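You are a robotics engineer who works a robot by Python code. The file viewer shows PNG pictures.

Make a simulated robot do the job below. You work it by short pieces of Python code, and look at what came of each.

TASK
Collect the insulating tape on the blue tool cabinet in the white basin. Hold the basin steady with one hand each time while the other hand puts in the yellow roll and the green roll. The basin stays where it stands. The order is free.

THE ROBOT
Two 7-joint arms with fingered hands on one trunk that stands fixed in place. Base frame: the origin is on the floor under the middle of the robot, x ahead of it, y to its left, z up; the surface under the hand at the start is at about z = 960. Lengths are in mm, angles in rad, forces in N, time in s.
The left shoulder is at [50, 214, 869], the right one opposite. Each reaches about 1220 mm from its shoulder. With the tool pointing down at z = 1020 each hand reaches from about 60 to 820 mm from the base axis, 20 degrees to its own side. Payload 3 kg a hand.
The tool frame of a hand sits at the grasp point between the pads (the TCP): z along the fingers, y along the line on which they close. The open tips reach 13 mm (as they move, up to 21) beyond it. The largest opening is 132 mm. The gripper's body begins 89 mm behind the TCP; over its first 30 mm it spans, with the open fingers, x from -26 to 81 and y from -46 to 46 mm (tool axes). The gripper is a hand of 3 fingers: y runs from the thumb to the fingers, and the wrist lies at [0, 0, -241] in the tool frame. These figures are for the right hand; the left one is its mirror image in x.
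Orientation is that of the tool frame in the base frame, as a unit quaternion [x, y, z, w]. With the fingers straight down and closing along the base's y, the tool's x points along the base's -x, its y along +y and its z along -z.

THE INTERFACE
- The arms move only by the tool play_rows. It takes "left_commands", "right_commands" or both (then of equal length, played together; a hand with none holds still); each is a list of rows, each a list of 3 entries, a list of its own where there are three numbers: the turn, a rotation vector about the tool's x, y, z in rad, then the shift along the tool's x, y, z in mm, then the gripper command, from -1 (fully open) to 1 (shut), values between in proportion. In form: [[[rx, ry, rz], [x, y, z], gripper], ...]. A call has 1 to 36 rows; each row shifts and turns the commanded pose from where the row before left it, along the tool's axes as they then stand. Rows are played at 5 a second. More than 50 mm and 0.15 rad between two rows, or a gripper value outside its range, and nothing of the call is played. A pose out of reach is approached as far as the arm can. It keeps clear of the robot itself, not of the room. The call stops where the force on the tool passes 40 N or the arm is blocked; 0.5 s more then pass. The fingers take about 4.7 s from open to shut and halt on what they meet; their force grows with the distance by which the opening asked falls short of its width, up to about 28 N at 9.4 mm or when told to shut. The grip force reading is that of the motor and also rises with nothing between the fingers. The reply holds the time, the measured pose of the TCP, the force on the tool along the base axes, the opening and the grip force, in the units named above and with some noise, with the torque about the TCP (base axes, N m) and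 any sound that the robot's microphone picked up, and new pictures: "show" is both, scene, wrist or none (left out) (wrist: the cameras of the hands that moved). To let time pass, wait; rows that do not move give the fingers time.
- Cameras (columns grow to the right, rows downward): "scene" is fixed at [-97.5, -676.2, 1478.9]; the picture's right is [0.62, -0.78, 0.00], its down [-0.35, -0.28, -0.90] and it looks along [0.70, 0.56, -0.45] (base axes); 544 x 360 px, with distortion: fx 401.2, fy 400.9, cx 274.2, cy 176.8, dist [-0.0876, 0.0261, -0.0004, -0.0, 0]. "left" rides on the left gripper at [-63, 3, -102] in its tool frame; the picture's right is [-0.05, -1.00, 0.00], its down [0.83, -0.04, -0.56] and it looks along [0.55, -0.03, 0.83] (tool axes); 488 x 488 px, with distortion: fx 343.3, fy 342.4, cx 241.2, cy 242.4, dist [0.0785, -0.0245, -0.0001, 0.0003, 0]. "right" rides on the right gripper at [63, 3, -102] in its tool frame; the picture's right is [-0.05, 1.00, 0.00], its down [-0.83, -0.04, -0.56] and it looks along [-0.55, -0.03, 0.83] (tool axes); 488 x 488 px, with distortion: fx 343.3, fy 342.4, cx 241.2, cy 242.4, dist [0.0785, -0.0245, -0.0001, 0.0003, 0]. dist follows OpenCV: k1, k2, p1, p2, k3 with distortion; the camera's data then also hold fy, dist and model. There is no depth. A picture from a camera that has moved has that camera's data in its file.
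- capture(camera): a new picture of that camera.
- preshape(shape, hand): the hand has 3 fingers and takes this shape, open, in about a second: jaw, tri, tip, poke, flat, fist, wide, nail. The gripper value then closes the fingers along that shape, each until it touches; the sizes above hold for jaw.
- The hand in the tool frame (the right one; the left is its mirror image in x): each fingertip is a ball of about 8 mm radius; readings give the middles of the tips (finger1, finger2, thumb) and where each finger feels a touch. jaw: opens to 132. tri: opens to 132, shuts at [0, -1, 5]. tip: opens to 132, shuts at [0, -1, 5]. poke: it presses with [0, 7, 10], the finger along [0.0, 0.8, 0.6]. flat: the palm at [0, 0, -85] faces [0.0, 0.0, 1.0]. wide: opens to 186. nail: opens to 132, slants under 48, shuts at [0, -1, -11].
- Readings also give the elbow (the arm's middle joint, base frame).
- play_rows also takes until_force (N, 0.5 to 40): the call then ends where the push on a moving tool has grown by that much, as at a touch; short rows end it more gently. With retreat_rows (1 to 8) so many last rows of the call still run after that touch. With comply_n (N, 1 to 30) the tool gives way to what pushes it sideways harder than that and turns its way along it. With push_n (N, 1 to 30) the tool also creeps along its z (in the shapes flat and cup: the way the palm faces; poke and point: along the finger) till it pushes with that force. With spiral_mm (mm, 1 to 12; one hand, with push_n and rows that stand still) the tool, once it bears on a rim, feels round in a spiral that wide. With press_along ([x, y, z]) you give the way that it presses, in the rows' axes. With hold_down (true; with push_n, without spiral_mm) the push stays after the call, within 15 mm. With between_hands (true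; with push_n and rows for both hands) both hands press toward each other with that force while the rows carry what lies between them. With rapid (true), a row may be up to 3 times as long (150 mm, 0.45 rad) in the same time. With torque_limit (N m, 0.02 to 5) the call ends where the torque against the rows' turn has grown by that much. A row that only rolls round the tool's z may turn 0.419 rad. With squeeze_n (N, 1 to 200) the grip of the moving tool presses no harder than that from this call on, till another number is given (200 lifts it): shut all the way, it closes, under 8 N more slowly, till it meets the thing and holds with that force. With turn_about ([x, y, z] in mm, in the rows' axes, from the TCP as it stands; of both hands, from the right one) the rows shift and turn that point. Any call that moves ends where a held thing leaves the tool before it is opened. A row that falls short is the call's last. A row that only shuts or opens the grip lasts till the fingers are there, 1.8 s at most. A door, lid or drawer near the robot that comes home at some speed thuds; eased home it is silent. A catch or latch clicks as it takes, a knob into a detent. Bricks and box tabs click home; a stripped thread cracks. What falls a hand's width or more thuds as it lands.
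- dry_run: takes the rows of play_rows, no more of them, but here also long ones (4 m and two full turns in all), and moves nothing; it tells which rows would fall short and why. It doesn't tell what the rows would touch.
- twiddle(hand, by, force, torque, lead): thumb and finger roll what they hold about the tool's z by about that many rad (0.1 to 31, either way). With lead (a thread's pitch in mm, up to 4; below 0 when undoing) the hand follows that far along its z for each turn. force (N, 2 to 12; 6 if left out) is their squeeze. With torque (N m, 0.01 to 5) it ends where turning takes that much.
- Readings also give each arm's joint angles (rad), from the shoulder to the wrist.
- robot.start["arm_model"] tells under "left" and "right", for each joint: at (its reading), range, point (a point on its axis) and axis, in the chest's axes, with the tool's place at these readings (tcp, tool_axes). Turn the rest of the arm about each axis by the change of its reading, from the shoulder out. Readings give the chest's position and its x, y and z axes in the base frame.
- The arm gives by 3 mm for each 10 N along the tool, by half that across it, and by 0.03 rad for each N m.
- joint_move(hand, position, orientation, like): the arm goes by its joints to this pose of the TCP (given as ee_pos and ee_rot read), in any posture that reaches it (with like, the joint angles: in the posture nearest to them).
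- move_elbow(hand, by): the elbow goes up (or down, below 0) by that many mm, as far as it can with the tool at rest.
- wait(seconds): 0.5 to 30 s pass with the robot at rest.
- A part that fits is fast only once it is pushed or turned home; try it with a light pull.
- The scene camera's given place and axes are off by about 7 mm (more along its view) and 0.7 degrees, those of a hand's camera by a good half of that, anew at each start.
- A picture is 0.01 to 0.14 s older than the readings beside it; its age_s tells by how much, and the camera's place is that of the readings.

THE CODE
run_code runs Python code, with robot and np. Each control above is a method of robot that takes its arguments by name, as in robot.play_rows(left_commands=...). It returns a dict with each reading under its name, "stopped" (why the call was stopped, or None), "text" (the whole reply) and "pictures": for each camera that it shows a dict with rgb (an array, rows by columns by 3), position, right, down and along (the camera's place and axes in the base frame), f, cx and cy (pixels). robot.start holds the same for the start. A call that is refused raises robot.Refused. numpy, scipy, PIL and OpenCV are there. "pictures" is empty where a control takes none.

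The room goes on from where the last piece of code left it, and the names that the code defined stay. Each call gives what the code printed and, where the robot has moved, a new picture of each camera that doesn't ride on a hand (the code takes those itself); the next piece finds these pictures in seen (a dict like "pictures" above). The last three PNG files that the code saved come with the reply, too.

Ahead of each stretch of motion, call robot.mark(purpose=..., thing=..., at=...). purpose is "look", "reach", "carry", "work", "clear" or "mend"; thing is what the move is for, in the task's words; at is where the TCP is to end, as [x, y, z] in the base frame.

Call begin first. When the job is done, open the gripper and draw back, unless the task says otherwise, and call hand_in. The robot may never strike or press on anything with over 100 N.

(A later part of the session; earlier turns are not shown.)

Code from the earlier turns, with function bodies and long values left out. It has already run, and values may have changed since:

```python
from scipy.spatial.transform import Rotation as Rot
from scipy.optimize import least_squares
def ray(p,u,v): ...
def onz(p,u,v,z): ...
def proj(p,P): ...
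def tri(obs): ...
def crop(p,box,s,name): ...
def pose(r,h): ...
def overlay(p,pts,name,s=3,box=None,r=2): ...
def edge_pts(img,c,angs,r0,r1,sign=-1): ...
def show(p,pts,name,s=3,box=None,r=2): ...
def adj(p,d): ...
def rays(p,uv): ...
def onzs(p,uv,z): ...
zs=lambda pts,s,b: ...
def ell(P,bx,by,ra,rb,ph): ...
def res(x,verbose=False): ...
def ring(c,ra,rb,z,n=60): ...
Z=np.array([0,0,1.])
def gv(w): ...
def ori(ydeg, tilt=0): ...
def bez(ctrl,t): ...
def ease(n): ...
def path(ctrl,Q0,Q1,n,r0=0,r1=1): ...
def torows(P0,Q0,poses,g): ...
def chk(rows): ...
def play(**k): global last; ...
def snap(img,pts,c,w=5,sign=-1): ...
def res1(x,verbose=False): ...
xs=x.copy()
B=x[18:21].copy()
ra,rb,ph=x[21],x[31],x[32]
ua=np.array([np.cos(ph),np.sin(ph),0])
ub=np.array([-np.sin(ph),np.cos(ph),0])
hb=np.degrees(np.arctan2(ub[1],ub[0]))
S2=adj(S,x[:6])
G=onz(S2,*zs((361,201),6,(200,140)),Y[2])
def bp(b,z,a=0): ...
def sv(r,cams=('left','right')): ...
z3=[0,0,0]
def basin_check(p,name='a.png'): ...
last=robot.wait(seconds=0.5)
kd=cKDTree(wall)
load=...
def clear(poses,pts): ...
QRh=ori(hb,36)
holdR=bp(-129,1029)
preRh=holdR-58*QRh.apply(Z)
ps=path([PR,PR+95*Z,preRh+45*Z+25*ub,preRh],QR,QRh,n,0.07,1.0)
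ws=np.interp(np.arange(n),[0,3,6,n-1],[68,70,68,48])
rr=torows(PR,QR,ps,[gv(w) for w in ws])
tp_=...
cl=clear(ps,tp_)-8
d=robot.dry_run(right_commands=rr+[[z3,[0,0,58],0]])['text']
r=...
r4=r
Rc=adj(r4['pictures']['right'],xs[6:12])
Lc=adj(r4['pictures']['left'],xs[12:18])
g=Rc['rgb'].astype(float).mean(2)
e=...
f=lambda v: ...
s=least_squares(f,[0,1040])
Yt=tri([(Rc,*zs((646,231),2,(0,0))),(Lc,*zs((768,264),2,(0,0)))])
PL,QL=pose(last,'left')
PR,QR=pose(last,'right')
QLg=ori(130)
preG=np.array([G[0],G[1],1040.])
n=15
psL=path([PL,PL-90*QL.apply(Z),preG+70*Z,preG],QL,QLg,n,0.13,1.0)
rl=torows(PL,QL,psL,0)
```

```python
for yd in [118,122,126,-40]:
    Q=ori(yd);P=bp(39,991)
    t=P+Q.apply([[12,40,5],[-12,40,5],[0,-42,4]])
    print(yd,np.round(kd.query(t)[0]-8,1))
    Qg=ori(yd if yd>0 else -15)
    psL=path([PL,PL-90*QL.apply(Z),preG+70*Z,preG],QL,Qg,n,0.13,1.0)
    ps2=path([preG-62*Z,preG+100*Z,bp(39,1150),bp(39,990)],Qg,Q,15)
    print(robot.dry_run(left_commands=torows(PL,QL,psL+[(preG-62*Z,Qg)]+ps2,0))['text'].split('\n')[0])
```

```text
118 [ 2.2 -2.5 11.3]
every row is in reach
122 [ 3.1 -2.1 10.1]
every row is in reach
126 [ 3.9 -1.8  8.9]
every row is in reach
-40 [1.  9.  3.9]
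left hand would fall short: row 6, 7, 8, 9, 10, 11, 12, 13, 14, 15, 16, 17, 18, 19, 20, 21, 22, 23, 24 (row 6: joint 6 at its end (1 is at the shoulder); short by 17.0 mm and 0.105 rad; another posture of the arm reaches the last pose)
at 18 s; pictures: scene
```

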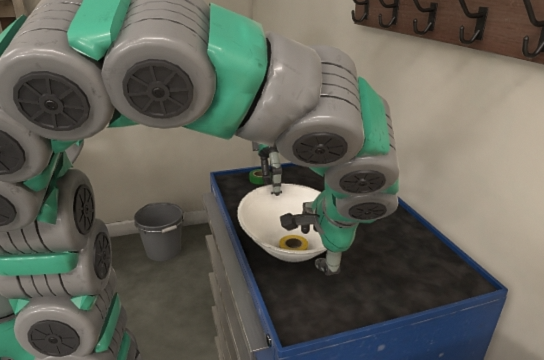

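```python
QLg=ori(124); n=15
psL=path([PL,PL-90*QL.apply(Z),preG+70*Z,preG],QL,QLg,n,0.13,1.0)
rl=[[z3,z3,gv(w)] for w in [14,20,26,32]]+torows(PL,QL,psL,[gv(w) for w in np.interp(np.arange(n),[0,9],[38,90])])
holdR=bp(-125.8,1030)
rr=torows(PR,QR,path([PR,holdR-28*QRh.apply(Z),holdR],QR,QRh,7),[gv(w) for w in [46,42,38,34,30,28,26]])
rr+=[[z3,z3,gv(24)]]; rr+=[[z3,z3,1]]*(len(rl)-len(rr))
print(chk(rl),chk(rr)); d=robot.dry_run(left_commands=rl,right_commands=rr)['text']; print(d)
if 'every row is in reach' in d:
    robot.mark(purpose='reach',thing='green roll (left hand) and white basin (right hand)',at=[G[0],G[1],978.])
    r=play(left_commands=rl,right_commands=rr,squeeze_n=10,show='both'); sv(r); basin_check(r['pictures']['scene']); print(preG,holdR); r5=r
```

```text
(np.float64(0.14025872239952897), np.float64(21.595201433803954)) (np.float64(0.0014692620285546411), np.float64(11.411137414904571))
every row is in reach
left fingertips at the last pose, as now bent (base frame): [[717.0, 34.0, 1036.0], [697.0, 21.0, 1036.0], [715.0, 16.0, 1037.0]]
right fingertips at the last pose, as now bent (base frame): [[438.0, -307.0, 1045.0], [457.0, -321.0, 1044.0], [415.0, -355.0, 1007.0]]
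clock: 22.2
left_ee_pos: [710.8, 22.0, 1039.5]
left_ee_rot: [-0.292, 0.956, 0.001, 0.003]
left_wrist_force: [0.5, -0.3, -0.1]
left_ft_torque: [0.04, -0.01, -0.01]
left_grip_width: 88.6
left_grasp_force: 0.0
left_shape: jaw
left_fingertips: [[-11.8, 52.6, 4.4], [12.4, 53.2, 4.8], [0.3, -53.5, 3.4]]
left_joint angles: [-0.251, 0.286, -0.021, 0.124, 0.023, 0.595, 2.452]
left_elbow: [469.2, 90.3, 1342.2]
right_ee_pos: [428.5, -335.7, 1029.0]
right_ee_rot: [0.305, 0.9, 0.294, 0.101]
right_wrist_force: [0.5, 0.2, 0.8]
right_ft_torque: [-0.03, 0.01, 0.02]
right_grip_width: 0.6
right_grasp_force: 10.3
right_shape: jaw
right_fingertips: [[12.1, 10.5, 5.7], [-12.7, 7.7, 5.0], [-0.2, -8.3, 4.2]]
right_touch: [[13.0, 3.2, 4.2], [-13.0, 2.1, 4.7], [-1.9, -2.8, 5.5]]
right_joint angles: [0.721, 0.007, 0.202, 0.536, 0.264, 0.344, -1.78]
right_elbow: [134.7, -400.2, 1409.7]
left joints allow a turn about the tool's z of: [5.585, -0.524]
right joints allow a turn about the tool's z of: [5.411, -1.92]
chest position: [-1.6, -0.6, 953.8]
chest axes: [[1.0, 0.0, 0.0], [0.0, 1.0, 0.0], [0.0, 0.0, 1.0]]
[ 709.73096549   23.95457684 1040.        ] [ 427.31165716 -337.16901701 1030.        ]
at 22 s; pictures: scene, left.png, right.png, a.png
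```

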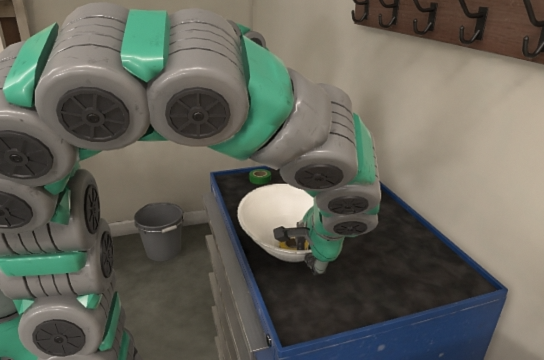

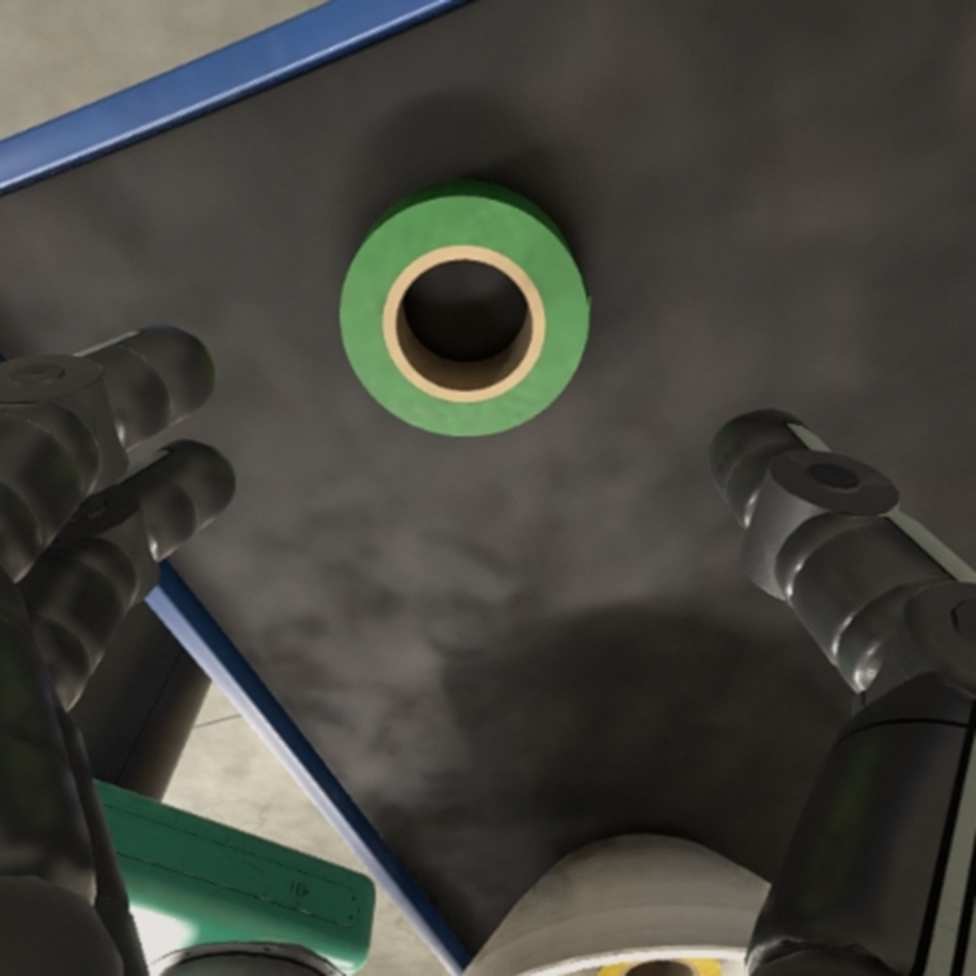

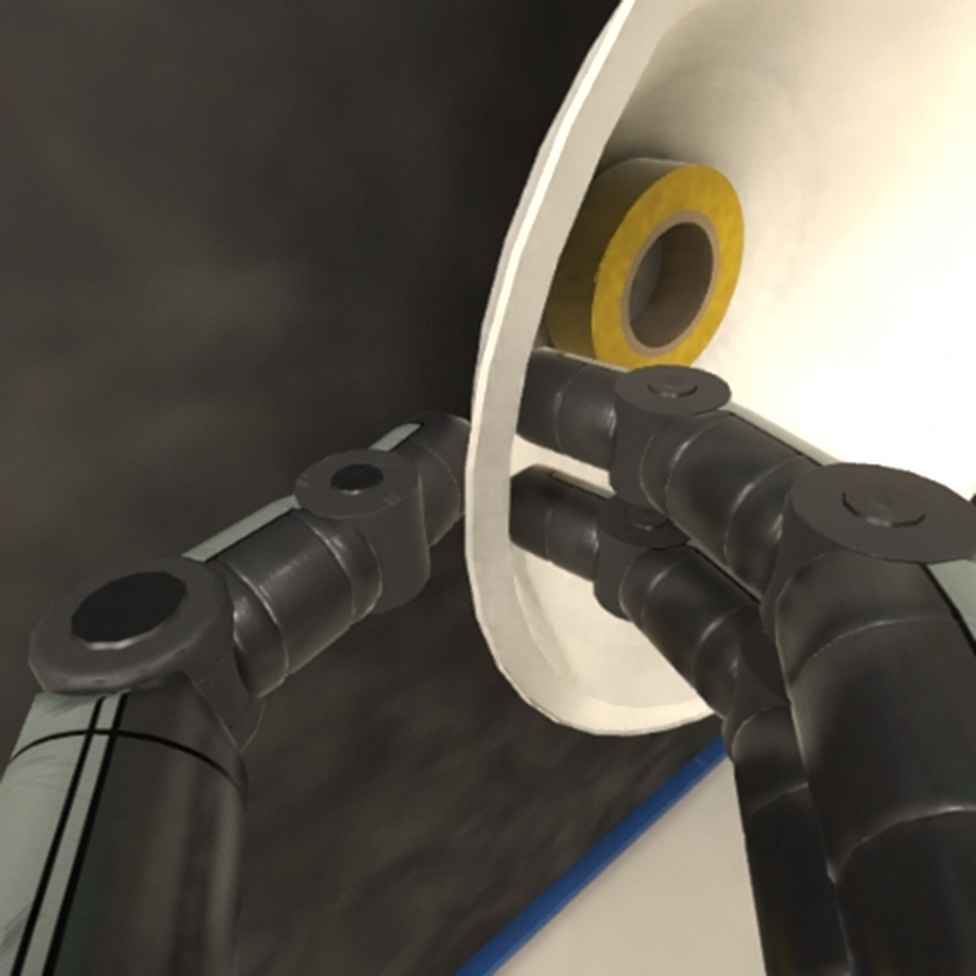

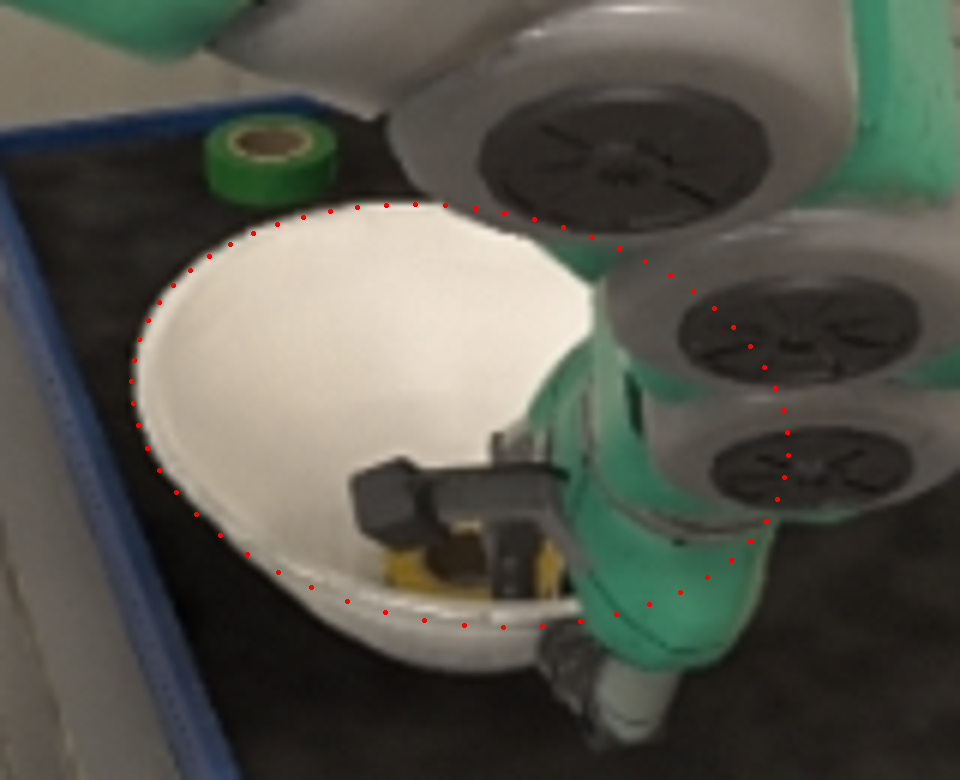

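```python
Ld=adj(r5['pictures']['left'],xs[12:18])
P,_=onzs(Ld,zs([(383,322),(546,322),(465,245),(465,403)],2,(0,0)),979.5); G2=P.mean(0)
P2,_=onzs(Ld,zs([(340,318),(589,322),(465,437),(465,195)],2,(0,0)),979.5)
print(G2,np.linalg.norm(P-G2,axis=1),np.linalg.norm(P2-G2,axis=1))
Gt=tri([(Ld,*proj(Ld,G2)[0]),(S2,*zs((361,201),6,(200,140)))]); print(Gt)
PL,QL=pose(last,'left'); gG=np.array([G2[0],G2[1],979.])
if np.linalg.norm(G2-G)<8 and abs(Gt[0][2]-979.5)<4:
    rl=torows(PL,QL,path([PL,gG+35*Z,gG],QL,QLg,6),gv(78))
    robot.mark(purpose='reach',thing='green roll',at=gG.tolist())
    r=play(left_commands=rl)
    if r['stopped'] is None and np.linalg.norm(np.array(r['left_ee_pos'])-gG)<4:
        r=play(left_commands=[[z3,z3,1]]*2,squeeze_n=10,show='both')
    sv(r)
```

```text
[711.16372641  25.33572416 979.5       ] [20.154616   20.07181581 19.26569917 21.15685211] [30.61621692 30.64351466 31.48472491 29.89387432]
(array([710.96846468,  25.12340772, 978.71773804]), [np.float64(0.07389247821503458), np.float64(0.0738924782150783)])
clock: 23.6
left_ee_pos: [711.0, 24.4, 977.0]
left_ee_rot: [-0.292, 0.956, 0.001, -0.002]
left_wrist_force: [-0.4, 0.1, 0.3]
left_ft_torque: [0.0, -0.01, 0.0]
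left_grip_width: 77.3
left_grasp_force: 0.0
left_shape: jaw
left_fingertips: [[-13.0, 45.3, 4.8], [11.5, 46.8, 5.4], [-0.3, -47.2, 5.2]]
left_joint angles: [-0.251, 0.284, -0.017, 0.176, 0.026, 0.529, 2.442]
left_elbow: [474.6, 94.2, 1320.9]
right_ee_pos: [428.5, -335.7, 1029.0]
right_ee_rot: [0.305, 0.9, 0.294, 0.101]
right_wrist_force: [0.8, 0.1, -0.2]
right_ft_torque: [0.01, -0.04, -0.01]
right_grip_width: 0.6
right_grasp_force: 10.1
right_shape: jaw
right_fingertips: [[12.1, 10.5, 5.7], [-12.7, 7.7, 5.0], [-0.2, -8.3, 4.2]]
right_touch: [[12.6, 4.1, 3.5], [-12.5, 3.3, 4.4], [-1.2, -2.5, 5.0]]
right_joint angles: [0.721, 0.007, 0.202, 0.536, 0.264, 0.344, -1.78]
right_elbow: [134.7, -400.2, 1409.7]
left joints allow a turn about the tool's z of: [5.411, -0.524]
chest position: [-1.6, -0.6, 953.8]
chest axes: [[1.0, 0.0, 0.0], [0.0, 1.0, 0.0], [0.0, 0.0, 1.0]]
clock: 25.4
left_ee_pos: [712.3, 23.8, 980.3]
left_ee_rot: [-0.292, 0.956, 0.0, -0.002]
left_wrist_force: [-0.2, -0.2, 0.6]
left_mean force: [-0.02, 0.01, 0.12]
left_ft_torque: [0.04, -0.01, 0.01]
left_grip_width: 53.7
left_grasp_force: 10.6
left_shape: jaw
left_fingertips: [[-11.7, 35.5, 5.0], [12.7, 35.1, 4.8], [-0.3, -36.2, 4.2]]
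left_touch: [[-8.2, 30.2, 4.8], [8.0, 30.1, 4.5], [-0.4, -29.6, 4.1]]
left_joint angles: [-0.251, 0.284, -0.017, 0.176, 0.026, 0.529, 2.442]
left_elbow: [476.5, 91.6, 1324.0]
right_ee_pos: [428.5, -335.7, 1029.0]
right_ee_rot: [0.305, 0.9, 0.294, 0.101]
right_wrist_force: [-0.3, -0.1, -0.2]
right_mean force: [0.11, -0.12, 0.0]
right_ft_torque: [-0.03, 0.0, 0.02]
right_grip_width: 0.6
right_grasp_force: 9.6
right_shape: jaw
right_fingertips: [[12.1, 10.5, 5.7], [-12.7, 7.7, 5.0], [-0.2, -8.3, 4.2]]
right_touch: [[13.7, 3.4, 4.6], [-13.7, 3.1, 4.6], [-1.7, -2.4, 5.5]]
right_joint angles: [0.721, 0.007, 0.202, 0.536, 0.264, 0.344, -1.78]
right_elbow: [134.7, -400.2, 1409.7]
left joints allow a turn about the tool's z of: [5.411, -0.524]
chest position: [-1.6, -0.6, 953.8]
chest axes: [[1.0, 0.0, 0.0], [0.0, 1.0, 0.0], [0.0, 0.0, 1.0]]
at 25 s; pictures: scene, left.png, right.png
```

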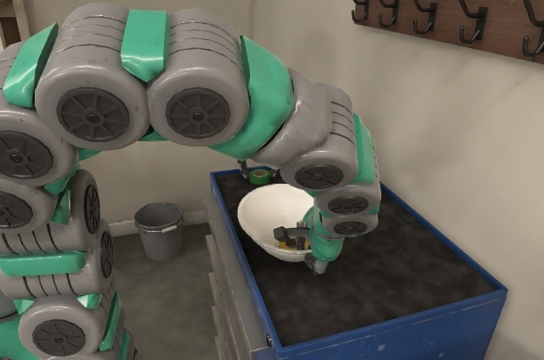

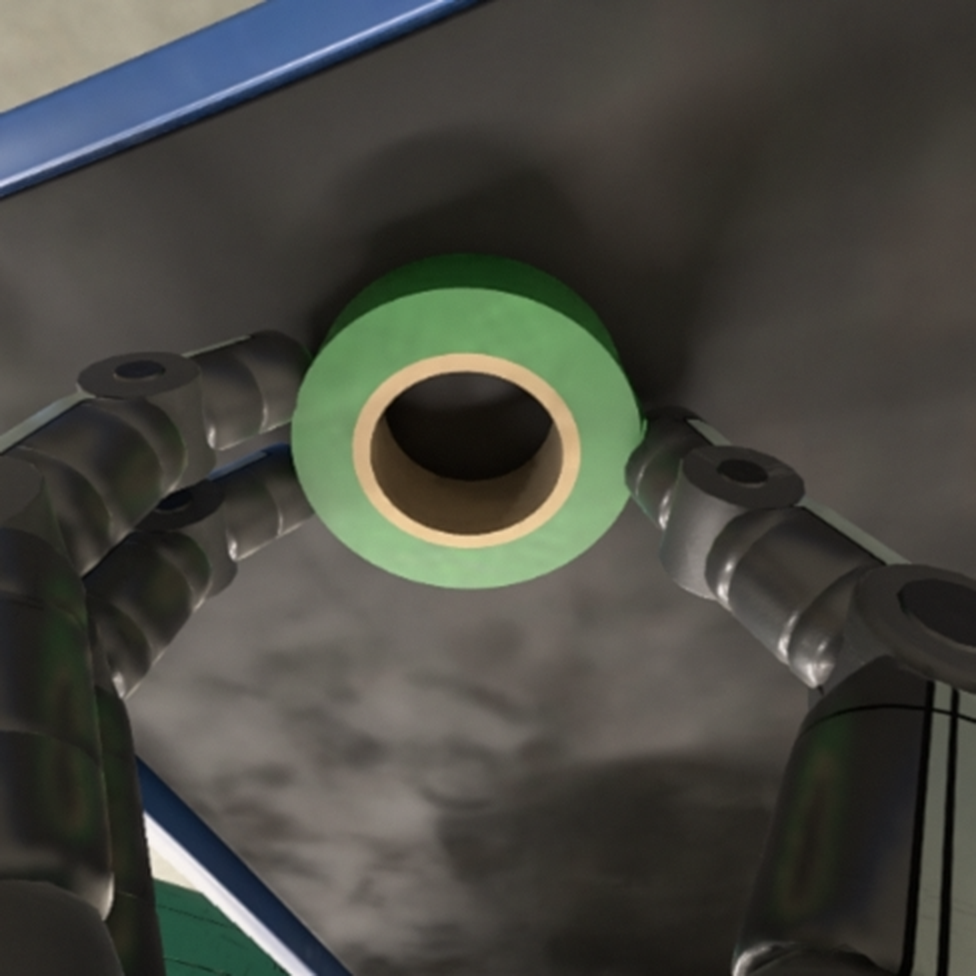

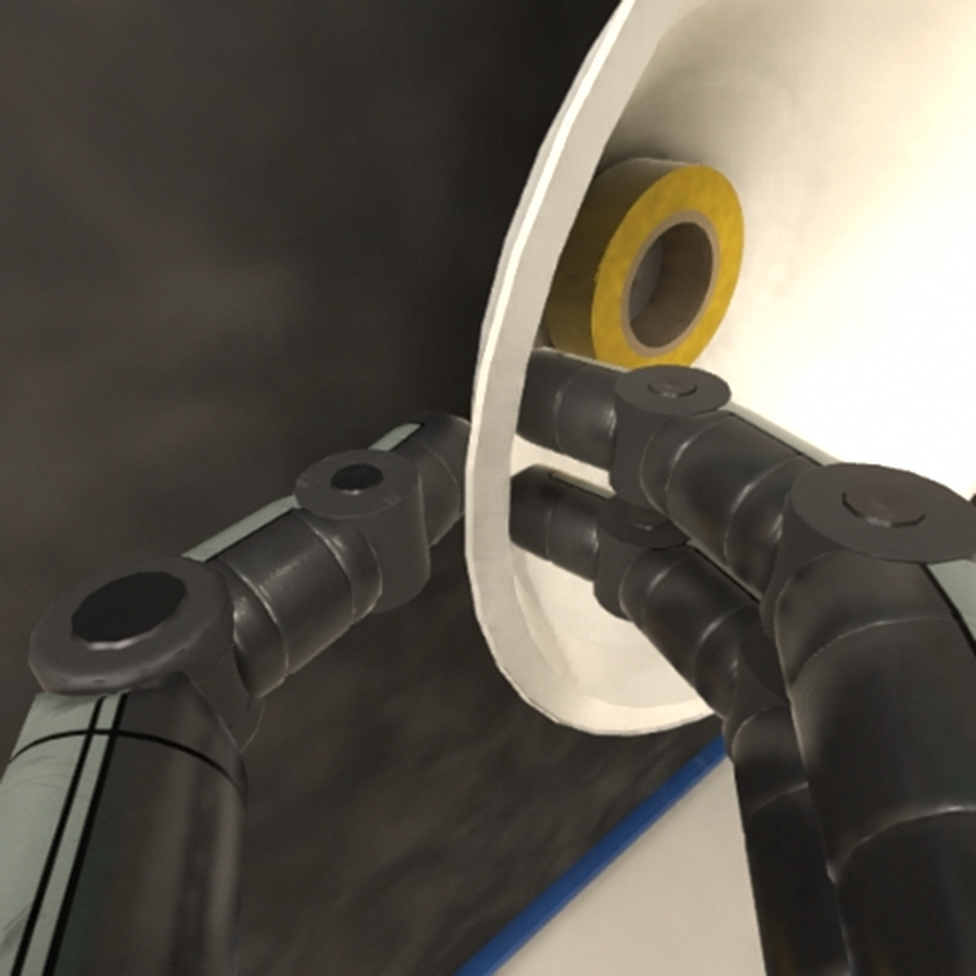

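```python
PL,QL=pose(last,'left'); QLp=ori(125); tgt=bp(39.5,1008,3.5); n=16
ps=path([PL,PL+150*Z-20*ub,tgt+165*Z+10*ub,tgt],QL,QLp,n)
ld=load.copy(); ld[:24,2]=20
rl=torows(PL,QL,ps,1); cl=clear(ps,ld); print(chk(rl),cl,[round(p[0][2]) for p in ps])
d=robot.dry_run(left_commands=rl+[[z3,[0,0,22],1]])['text']; print(d)
if 'every row is in reach' in d and cl[:-2].min()>=17:
    robot.mark(purpose='carry',thing='green roll',at=bp(39.5,990,3.5).tolist())
    r=play(left_commands=rl,show='both'); sv(r); basin_check(r['pictures']['scene']); print(tgt); r6=r
```

```text
(np.float64(0.001520053342232381), np.float64(34.41148403250516)) [174. 163. 148. 130. 109.  86.  66.  53.  53.  48.  38.  34.  34.  26.  16.   8.] [992, 1009, 1030, 1051, 1072, 1089, 1103, 1111, 1114, 1109, 1097, 1080, 1058, 1037, 1020, 1008]
every row is in reach
left fingertips at the last pose, as now bent (base frame): [[519.0, -170.0, 981.0], [499.0, -184.0, 981.0], [550.0, -235.0, 982.0]]
clock: 29.0
left_ee_pos: [528.6, -205.4, 1007.6]
left_ee_rot: [-0.301, 0.954, 0.002, 0.0]
left_wrist_force: [-0.1, 0.8, 0.0]
left_ft_torque: [0.03, 0.02, -0.01]
left_grip_width: 53.3
left_grasp_force: 10.0
left_shape: jaw
left_fingertips: [[-11.7, 35.5, 5.0], [12.9, 35.3, 5.7], [-0.3, -36.2, 4.2]]
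left_touch: [[-9.1, 30.4, 5.0], [8.2, 29.9, 5.0], [-0.4, -30.1, 3.5]]
left_joint angles: [-0.511, 0.222, -0.145, 0.23, 0.225, 0.513, 2.868]
left_elbow: [338.1, -53.0, 1362.0]
right_ee_pos: [428.5, -335.7, 1029.0]
right_ee_rot: [0.305, 0.9, 0.294, 0.101]
right_wrist_force: [0.9, -0.7, -0.1]
right_ft_torque: [-0.02, 0.02, -0.06]
right_grip_width: 1.3
right_grasp_force: 9.7
right_shape: jaw
right_fingertips: [[12.1, 10.5, 5.7], [-12.7, 7.7, 5.0], [-0.2, -8.3, 4.2]]
right_touch: [[13.2, 3.8, 4.0], [-13.5, 3.3, 5.5], [-1.1, -3.7, 4.5]]
right_joint angles: [0.721, 0.007, 0.202, 0.536, 0.264, 0.344, -1.78]
right_elbow: [134.7, -400.2, 1409.7]
left joints allow a turn about the tool's z of: [5.934, 0.0]
chest position: [-1.6, -0.6, 953.8]
chest axes: [[1.0, 0.0, 0.0], [0.0, 1.0, 0.0], [0.0, 0.0, 1.0]]
[ 530.7777794  -208.20738881 1008.        ]
at 29 s; pictures: scene, left.png, right.png, a.png
```

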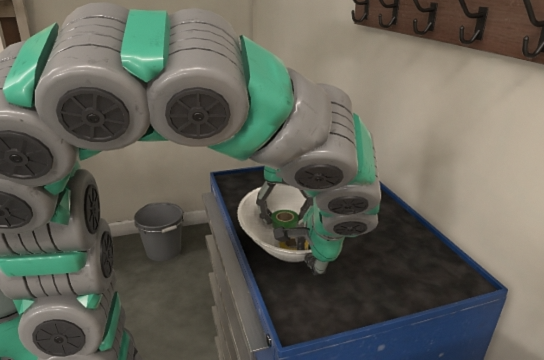

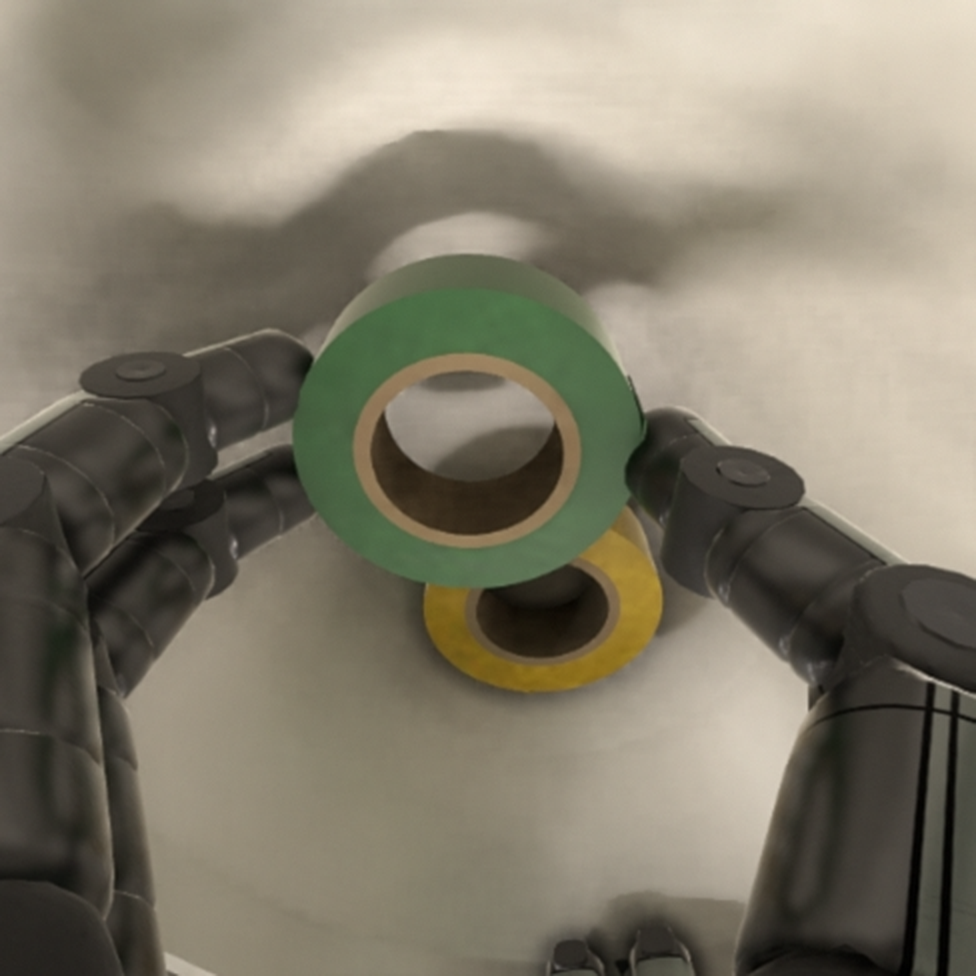

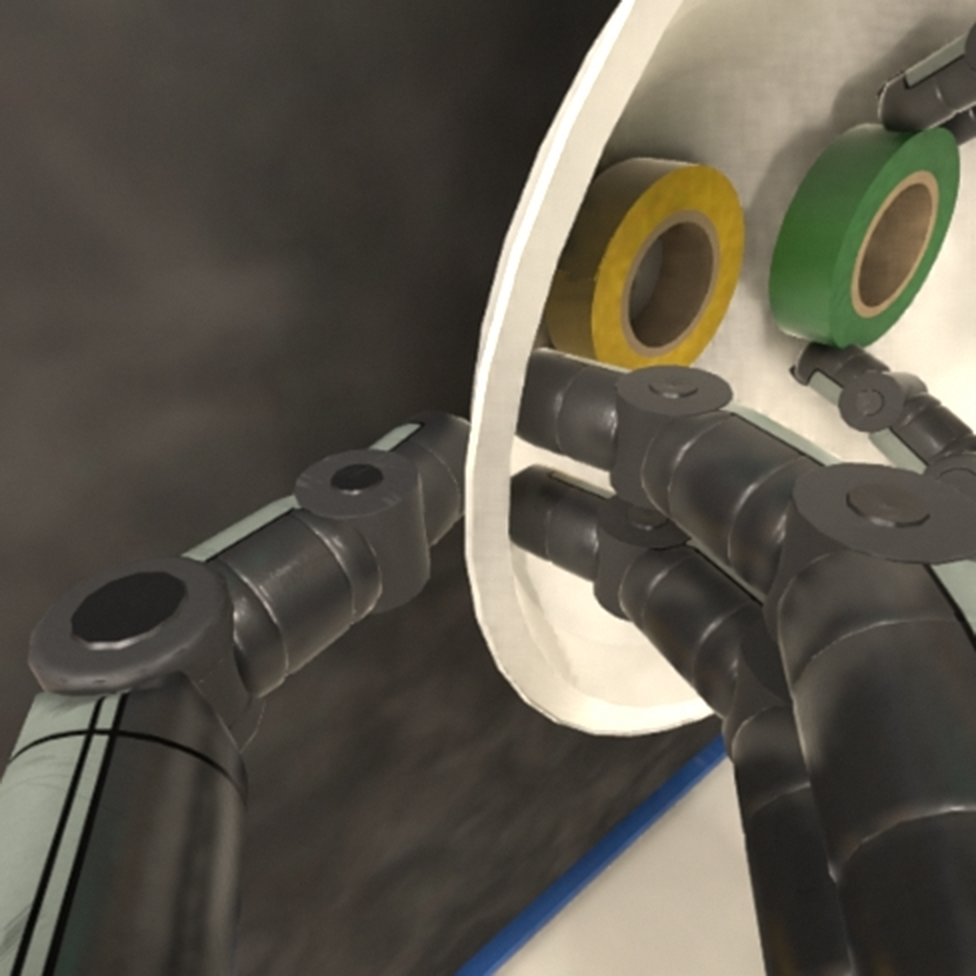

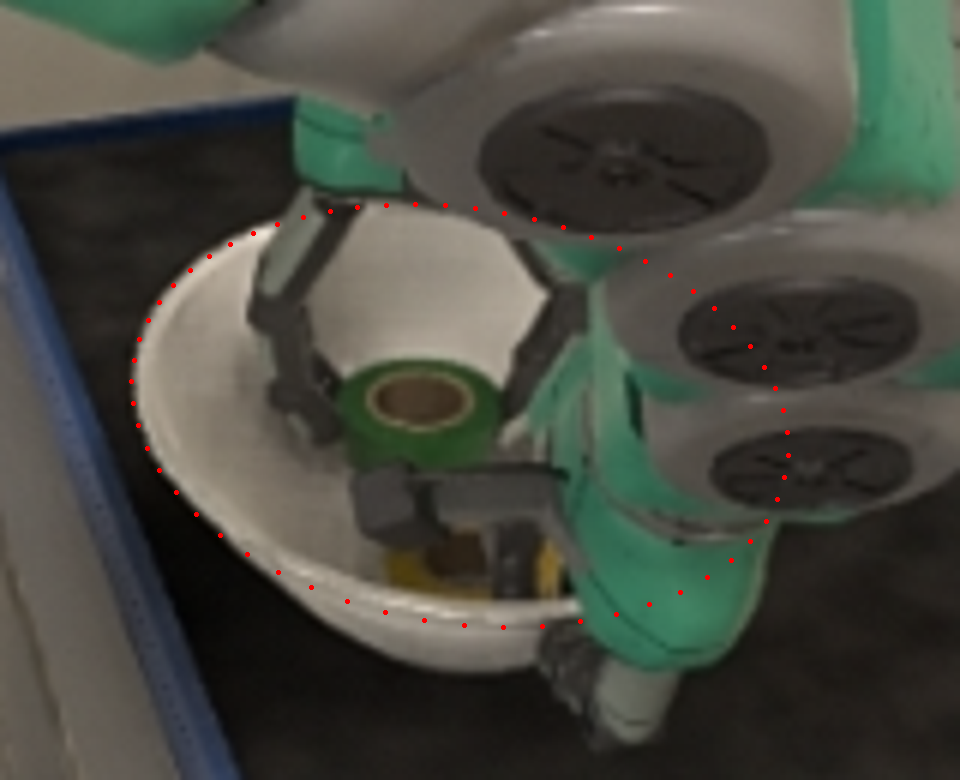

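```python
Le=adj(r6['pictures']['left'],xs[12:18]); Re=adj(r6['pictures']['right'],xs[6:12])
Yt=tri([(Le,*zs((543,611),2,(0,0))),(Re,*zs((671,283),2,(0,0)))]); Gt=tri([(Le,*zs((466,457),2,(0,0))),(Re,*zs((896,243),2,(0,0)))])
print(Yt,Gt,np.linalg.norm((Gt[0]-Yt[0])[:2]))
for T in (Yt[0],Gt[0]): print((T-B)@ub,(T-B)@ua)
PL,QL=pose(last,'left')
Qt=Rot.from_rotvec(np.cross(ub,Z)*np.radians(6))*ori(122); print(Qt.apply(Z)@ub)
end=PL+2*ua-1.0*ub-22*Z
ps=path([PL,end],QL,Qt,7,0,0.75)
rl=torows(PL,QL,ps,1); print(chk(rl)); print(robot.dry_run(left_commands=rl)['text'])
```

```text
(array([ 490.05792865, -256.72731079,  982.2956302 ]), [np.float64(1.2560279260698588), np.float64(1.2560279260696774)]) (array([ 528.22319564, -203.64935805, 1009.16076383]), [np.float64(1.2763455705729532), np.float64(1.2763455705729598)]) 65.37474032048846
-23.783421325633498 0.7618145959122624
41.558721431295425 -1.3024169570925797
0.10452846326765351
(np.float64(0.02892152563721559), np.float64(4.1647873102980295))
every row is in reach
left fingertips at the last pose, as now bent (base frame): [[522.0, -171.0, 983.0], [502.0, -184.0, 980.0], [550.0, -238.0, 981.0]]
at 29 s; pictures: scene
```

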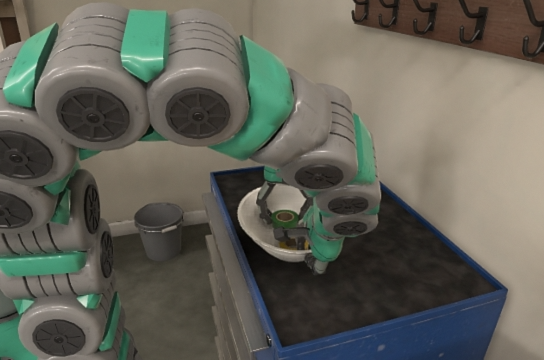

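```python
end=PL+3.5*ua-1.0*ub-22*Z
rl=torows(PL,QL,path([PL,end],QL,Qt,7,0,0.75),1)
robot.mark(purpose='carry',thing='green roll',at=end.tolist())
r=play(left_commands=rl,until_force=2.5,show='both'); sv(r)
```

```text
clock: 31.1
left_ee_pos: [531.2, -208.4, 986.1]
left_ee_rot: [-0.276, 0.96, 0.027, 0.042]
left_wrist_force: [-1.2, 0.2, 0.8]
left_ft_torque: [0.02, 0.0, -0.01]
left_grip_width: 53.3
left_grasp_force: 9.9
left_shape: jaw
left_fingertips: [[-11.7, 35.5, 5.0], [12.9, 35.3, 5.7], [-0.3, -36.2, 4.2]]
left_touch: [[-9.4, 29.9, 5.3], [9.4, 30.5, 4.2], [0.5, -29.1, 4.3]]
left_joint angles: [-0.506, 0.227, -0.19, 0.234, 0.194, 0.497, 2.866]
left_elbow: [330.9, -73.3, 1348.3]
right_ee_pos: [428.7, -335.6, 1028.8]
right_ee_rot: [0.305, 0.9, 0.294, 0.101]
right_wrist_force: [0.2, -0.3, -0.3]
right_ft_torque: [0.01, 0.01, -0.03]
right_grip_width: 1.3
right_grasp_force: 10.0
right_shape: jaw
right_fingertips: [[12.1, 10.5, 5.7], [-12.7, 7.7, 5.0], [-0.2, -8.3, 4.2]]
right_touch: [[13.2, 3.8, 4.2], [-12.5, 2.6, 5.3], [-2.4, -3.3, 4.4]]
right_joint angles: [0.721, 0.007, 0.202, 0.536, 0.264, 0.344, -1.78]
right_elbow: [134.7, -400.2, 1409.7]
left joints allow a turn about the tool's z of: [5.934, 0.0]
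chest position: [-1.6, -0.6, 953.8]
chest axes: [[1.0, 0.0, 0.0], [0.0, 1.0, 0.0], [0.0, 0.0, 1.0]]
stopped in row 7 (left hand): the force on the tool changed by as much as was asked; the commanded pose now lies on the row's line, as far along as the tool got
at 31 s; pictures: scene, left.png, right.png
```

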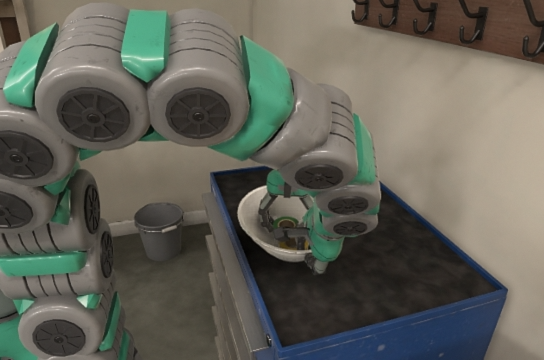

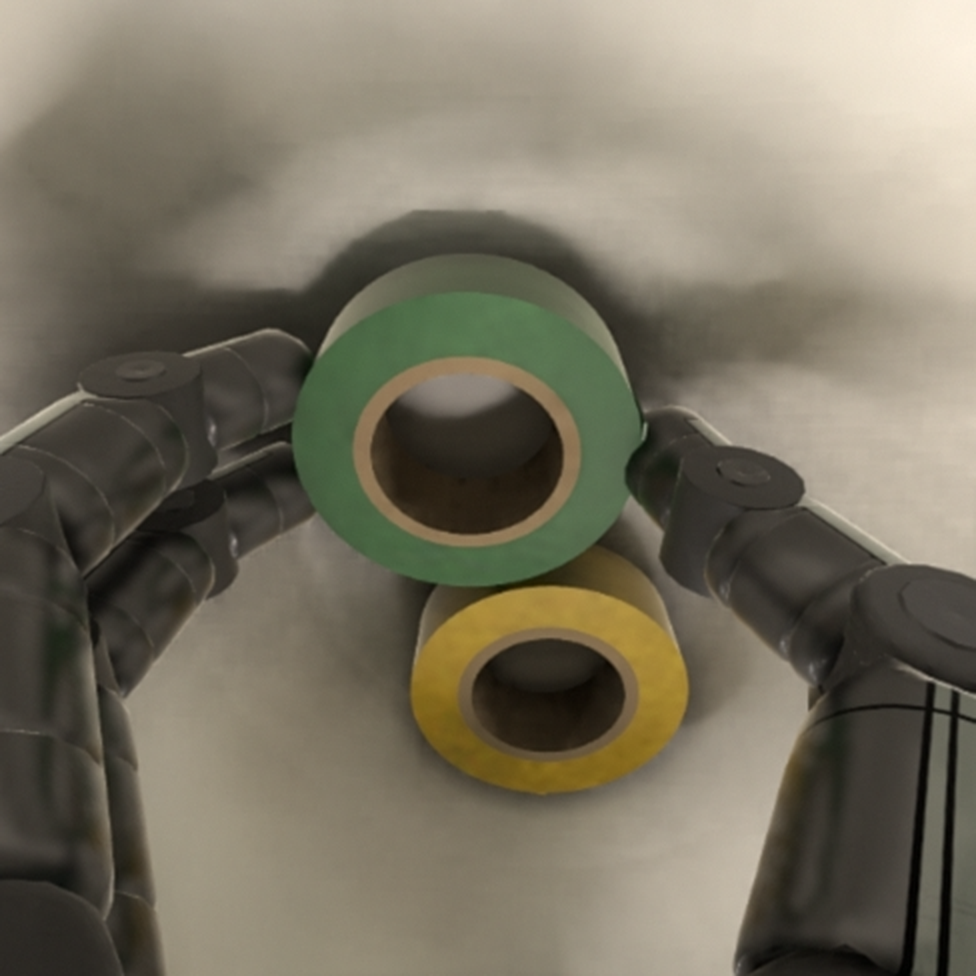

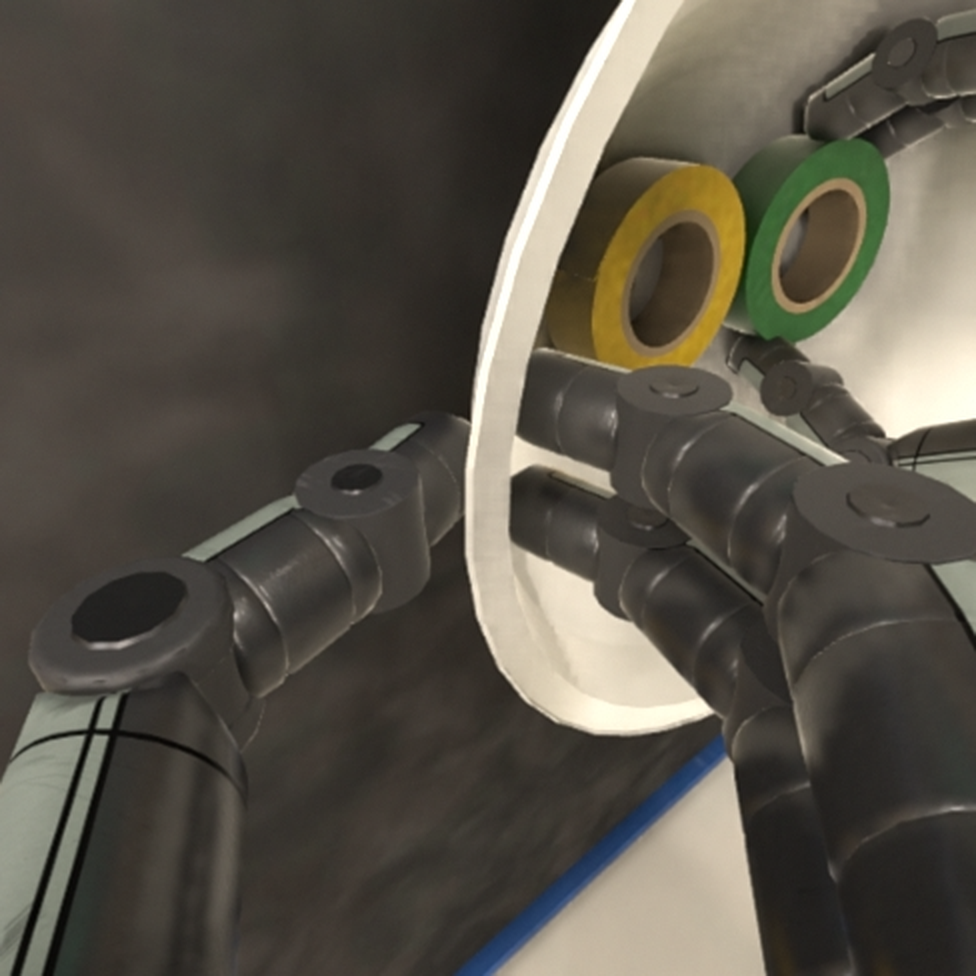

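```python
PL,QL=pose(last,'left'); outL=np.array([535,-110,1170.])
robot.mark(purpose='clear',thing='green roll',at=outL.tolist())
r=play(left_commands=[[z3,z3,gv(65)]])
if r['stopped'] is None and r['left_grip_width']>61:
    PL,QL=pose(last,'left'); n=11
    rl=torows(PL,QL,path([PL,PL+130*Z,outL],QL,ori(112),n,0.15,1),[gv(w) for w in np.interp(np.arange(n),[0,3],[69,80])])
    d=robot.dry_run(left_commands=rl)['text']; print(d)
    if 'every row is in reach' in d:
        r=play(left_commands=rl,show='both')
sv(r)
```

```text
clock: 32.5
left_ee_pos: [531.1, -208.8, 986.4]
left_ee_rot: [-0.277, 0.96, 0.027, 0.042]
left_wrist_force: [-0.1, -2.7, 0.8]
left_mean force: [-0.54, -1.12, 0.64]
left_ft_torque: [0.01, -0.01, 0.01]
left_grip_width: 64.9
left_grasp_force: 0.1
left_shape: jaw
left_fingertips: [[-11.6, 39.6, 4.6], [11.7, 39.9, 5.3], [0.1, -42.1, 4.5]]
left_touch: [[-15.6, 40.7, 13.6], -, -]
left_joint angles: [-0.506, 0.229, -0.19, 0.234, 0.194, 0.497, 2.868]
left_elbow: [328.5, -71.3, 1348.6]
right_ee_pos: [428.9, -335.3, 1028.7]
right_ee_rot: [0.305, 0.9, 0.294, 0.101]
right_wrist_force: [1.2, 2.2, 0.4]
right_mean force: [0.53, 1.04, -0.05]
right_ft_torque: [-0.01, -0.01, -0.01]
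right_grip_width: 1.2
right_grasp_force: 9.9
right_shape: jaw
right_fingertips: [[12.1, 10.5, 5.7], [-12.6, 8.9, 6.1], [-0.2, -8.3, 4.2]]
right_touch: [[12.6, 3.4, 3.3], [-13.4, 2.9, 5.4], [-0.5, -2.2, 4.9]]
right_joint angles: [0.719, 0.007, 0.202, 0.538, 0.264, 0.344, -1.78]
right_elbow: [138.7, -399.4, 1409.0]
left joints allow a turn about the tool's z of: [5.934, 0.0]
chest position: [-1.6, -0.6, 953.8]
chest axes: [[1.0, 0.0, 0.0], [0.0, 1.0, 0.0], [0.0, 0.0, 1.0]]
every row is in reach
left fingertips at the last pose, as now bent (base frame): [[532.0, -69.0, 1166.0], [509.0, -77.0, 1165.0], [551.0, -150.0, 1167.0]]
clock: 35.1
left_ee_pos: [536.2, -111.7, 1169.7]
left_ee_rot: [-0.192, 0.981, 0.002, 0.002]
left_wrist_force: [0.9, 0.1, 0.0]
left_ft_torque: [0.01, -0.02, -0.01]
left_grip_width: 79.3
left_grasp_force: 0.1
left_shape: jaw
left_fingertips: [[-11.5, 47.5, 5.4], [11.8, 48.0, 6.2], [0.0, -48.9, 3.8]]
left_joint angles: [-0.422, 0.185, -0.089, 0.15, 0.159, 0.658, 2.536]
left_elbow: [325.5, 26.2, 1436.7]
right_ee_pos: [428.6, -335.7, 1028.8]
right_ee_rot: [0.305, 0.9, 0.294, 0.101]
right_wrist_force: [-0.8, 0.5, 0.2]
right_ft_torque: [-0.02, 0.02, 0.04]
right_grip_width: 1.5
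right_grasp_force: 9.9
right_shape: jaw
right_fingertips: [[12.1, 10.5, 5.7], [-12.7, 7.7, 5.2], [-0.2, -8.3, 4.2]]
right_touch: [[12.9, 3.8, 3.8], [-12.5, 2.8, 3.3], [-1.1, -3.2, 4.8]]
right_joint angles: [0.721, 0.007, 0.202, 0.536, 0.264, 0.344, -1.78]
right_elbow: [134.8, -402.6, 1410.0]
left joints allow a turn about the tool's z of: [5.411, -0.349]
chest position: [-1.6, -0.6, 953.8]
chest axes: [[1.0, 0.0, 0.0], [0.0, 1.0, 0.0], [0.0, 0.0, 1.0]]
at 35 s; pictures: scene, left.png, right.png
```

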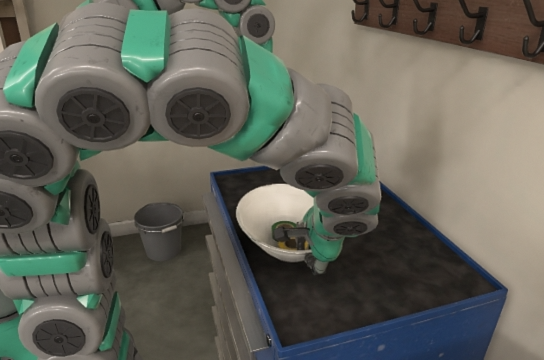

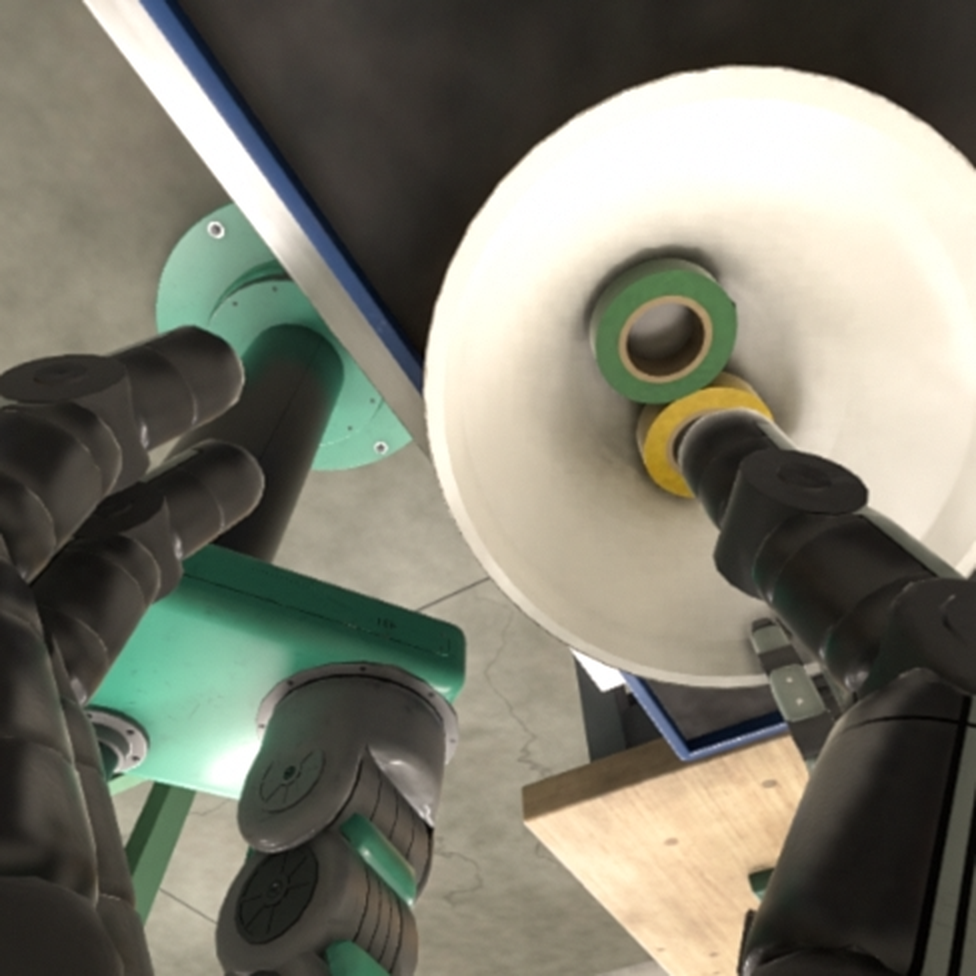

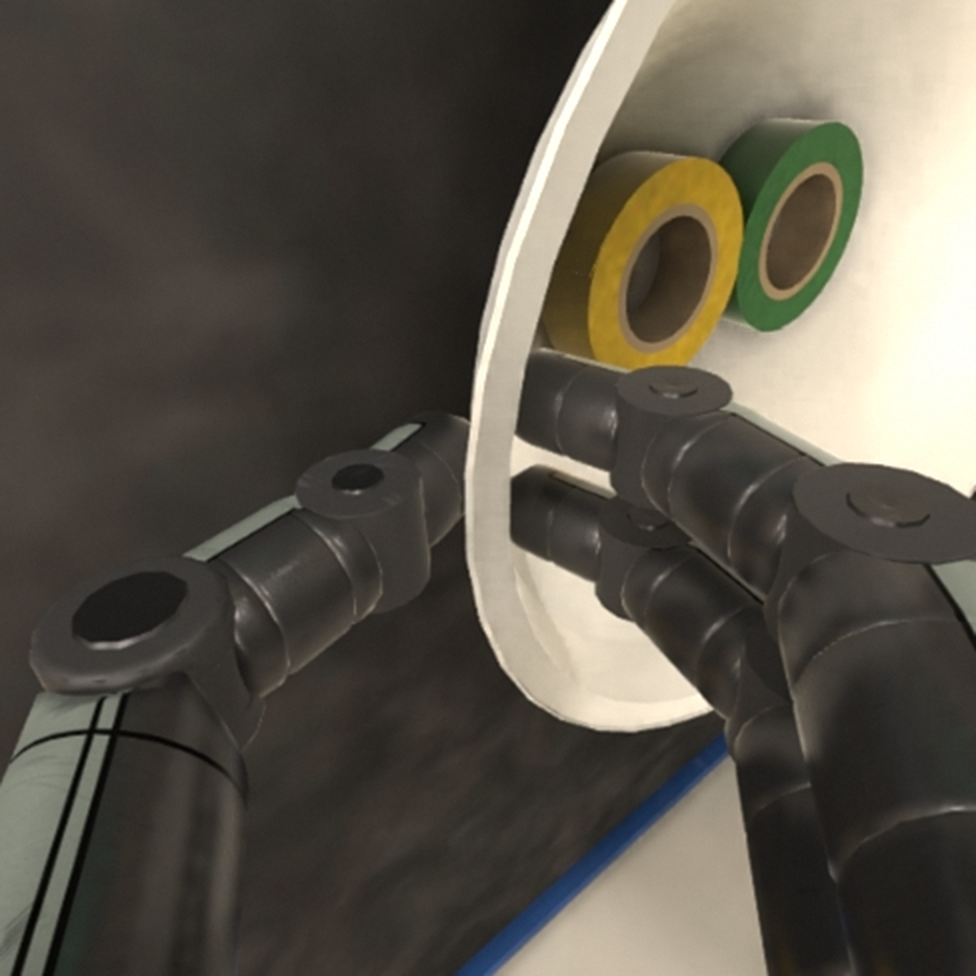

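```python
PR,QR=pose(last,'right'); outR=np.array([375,-410,1170.]); n=11
rr=[[z3,z3,gv(w)] for w in [14,20,26,32]]+torows(PR,QR,path([PR,PR-95*QR.apply(Z),outR],QR,ori(58,10),n,0.2,1),[gv(w) for w in np.interp(np.arange(n),[0,n-2],[38,95])])
d=robot.dry_run(right_commands=rr)['text']; print(chk(rr),d)
if 'every row is in reach' in d:
    robot.mark(purpose='clear',thing='white basin',at=outR.tolist())
    r=play(right_commands=rr,show='both'); sv(r); basin_check(r['pictures']['scene'])
```

```text
(np.float64(0.0702346720667606), np.float64(20.248778394931875)) every row is in reach
right fingertips at the last pose, as now bent (base frame): [[370.0, -395.0, 1167.0], [390.0, -410.0, 1167.0], [370.0, -418.0, 1165.0]]
clock: 40.0
left_ee_pos: [536.0, -111.8, 1169.5]
left_ee_rot: [-0.192, 0.981, 0.003, 0.002]
left_wrist_force: [0.7, 0.5, -0.2]
left_ft_torque: [0.0, 0.01, 0.0]
left_grip_width: 79.3
left_grasp_force: 0.0
left_shape: jaw
left_fingertips: [[-11.5, 47.5, 5.4], [11.8, 48.0, 6.2], [0.0, -48.9, 3.8]]
left_joint angles: [-0.422, 0.187, -0.089, 0.148, 0.159, 0.658, 2.538]
left_elbow: [327.8, 23.5, 1436.1]
right_ee_pos: [372.7, -410.5, 1171.1]
right_ee_rot: [0.273, 0.958, 0.086, 0.022]
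right_wrist_force: [-1.0, -0.6, -0.5]
right_ft_torque: [0.01, -0.02, -0.02]
right_grip_width: 94.5
right_grasp_force: 0.1
right_shape: jaw
right_fingertips: [[11.5, 55.7, 6.2], [-12.2, 55.0, 6.1], [0.4, -55.9, 5.5]]
right_joint angles: [0.714, -0.01, -0.005, 0.377, 0.185, 0.564, -1.71]
right_elbow: [151.3, -302.3, 1494.5]
right joints allow a turn about the tool's z of: [5.061, -2.094]
chest position: [-1.6, -0.6, 953.8]
chest axes: [[1.0, 0.0, 0.0], [0.0, 1.0, 0.0], [0.0, 0.0, 1.0]]
at 40 s; pictures: scene, left.png, right.png, a.png
```

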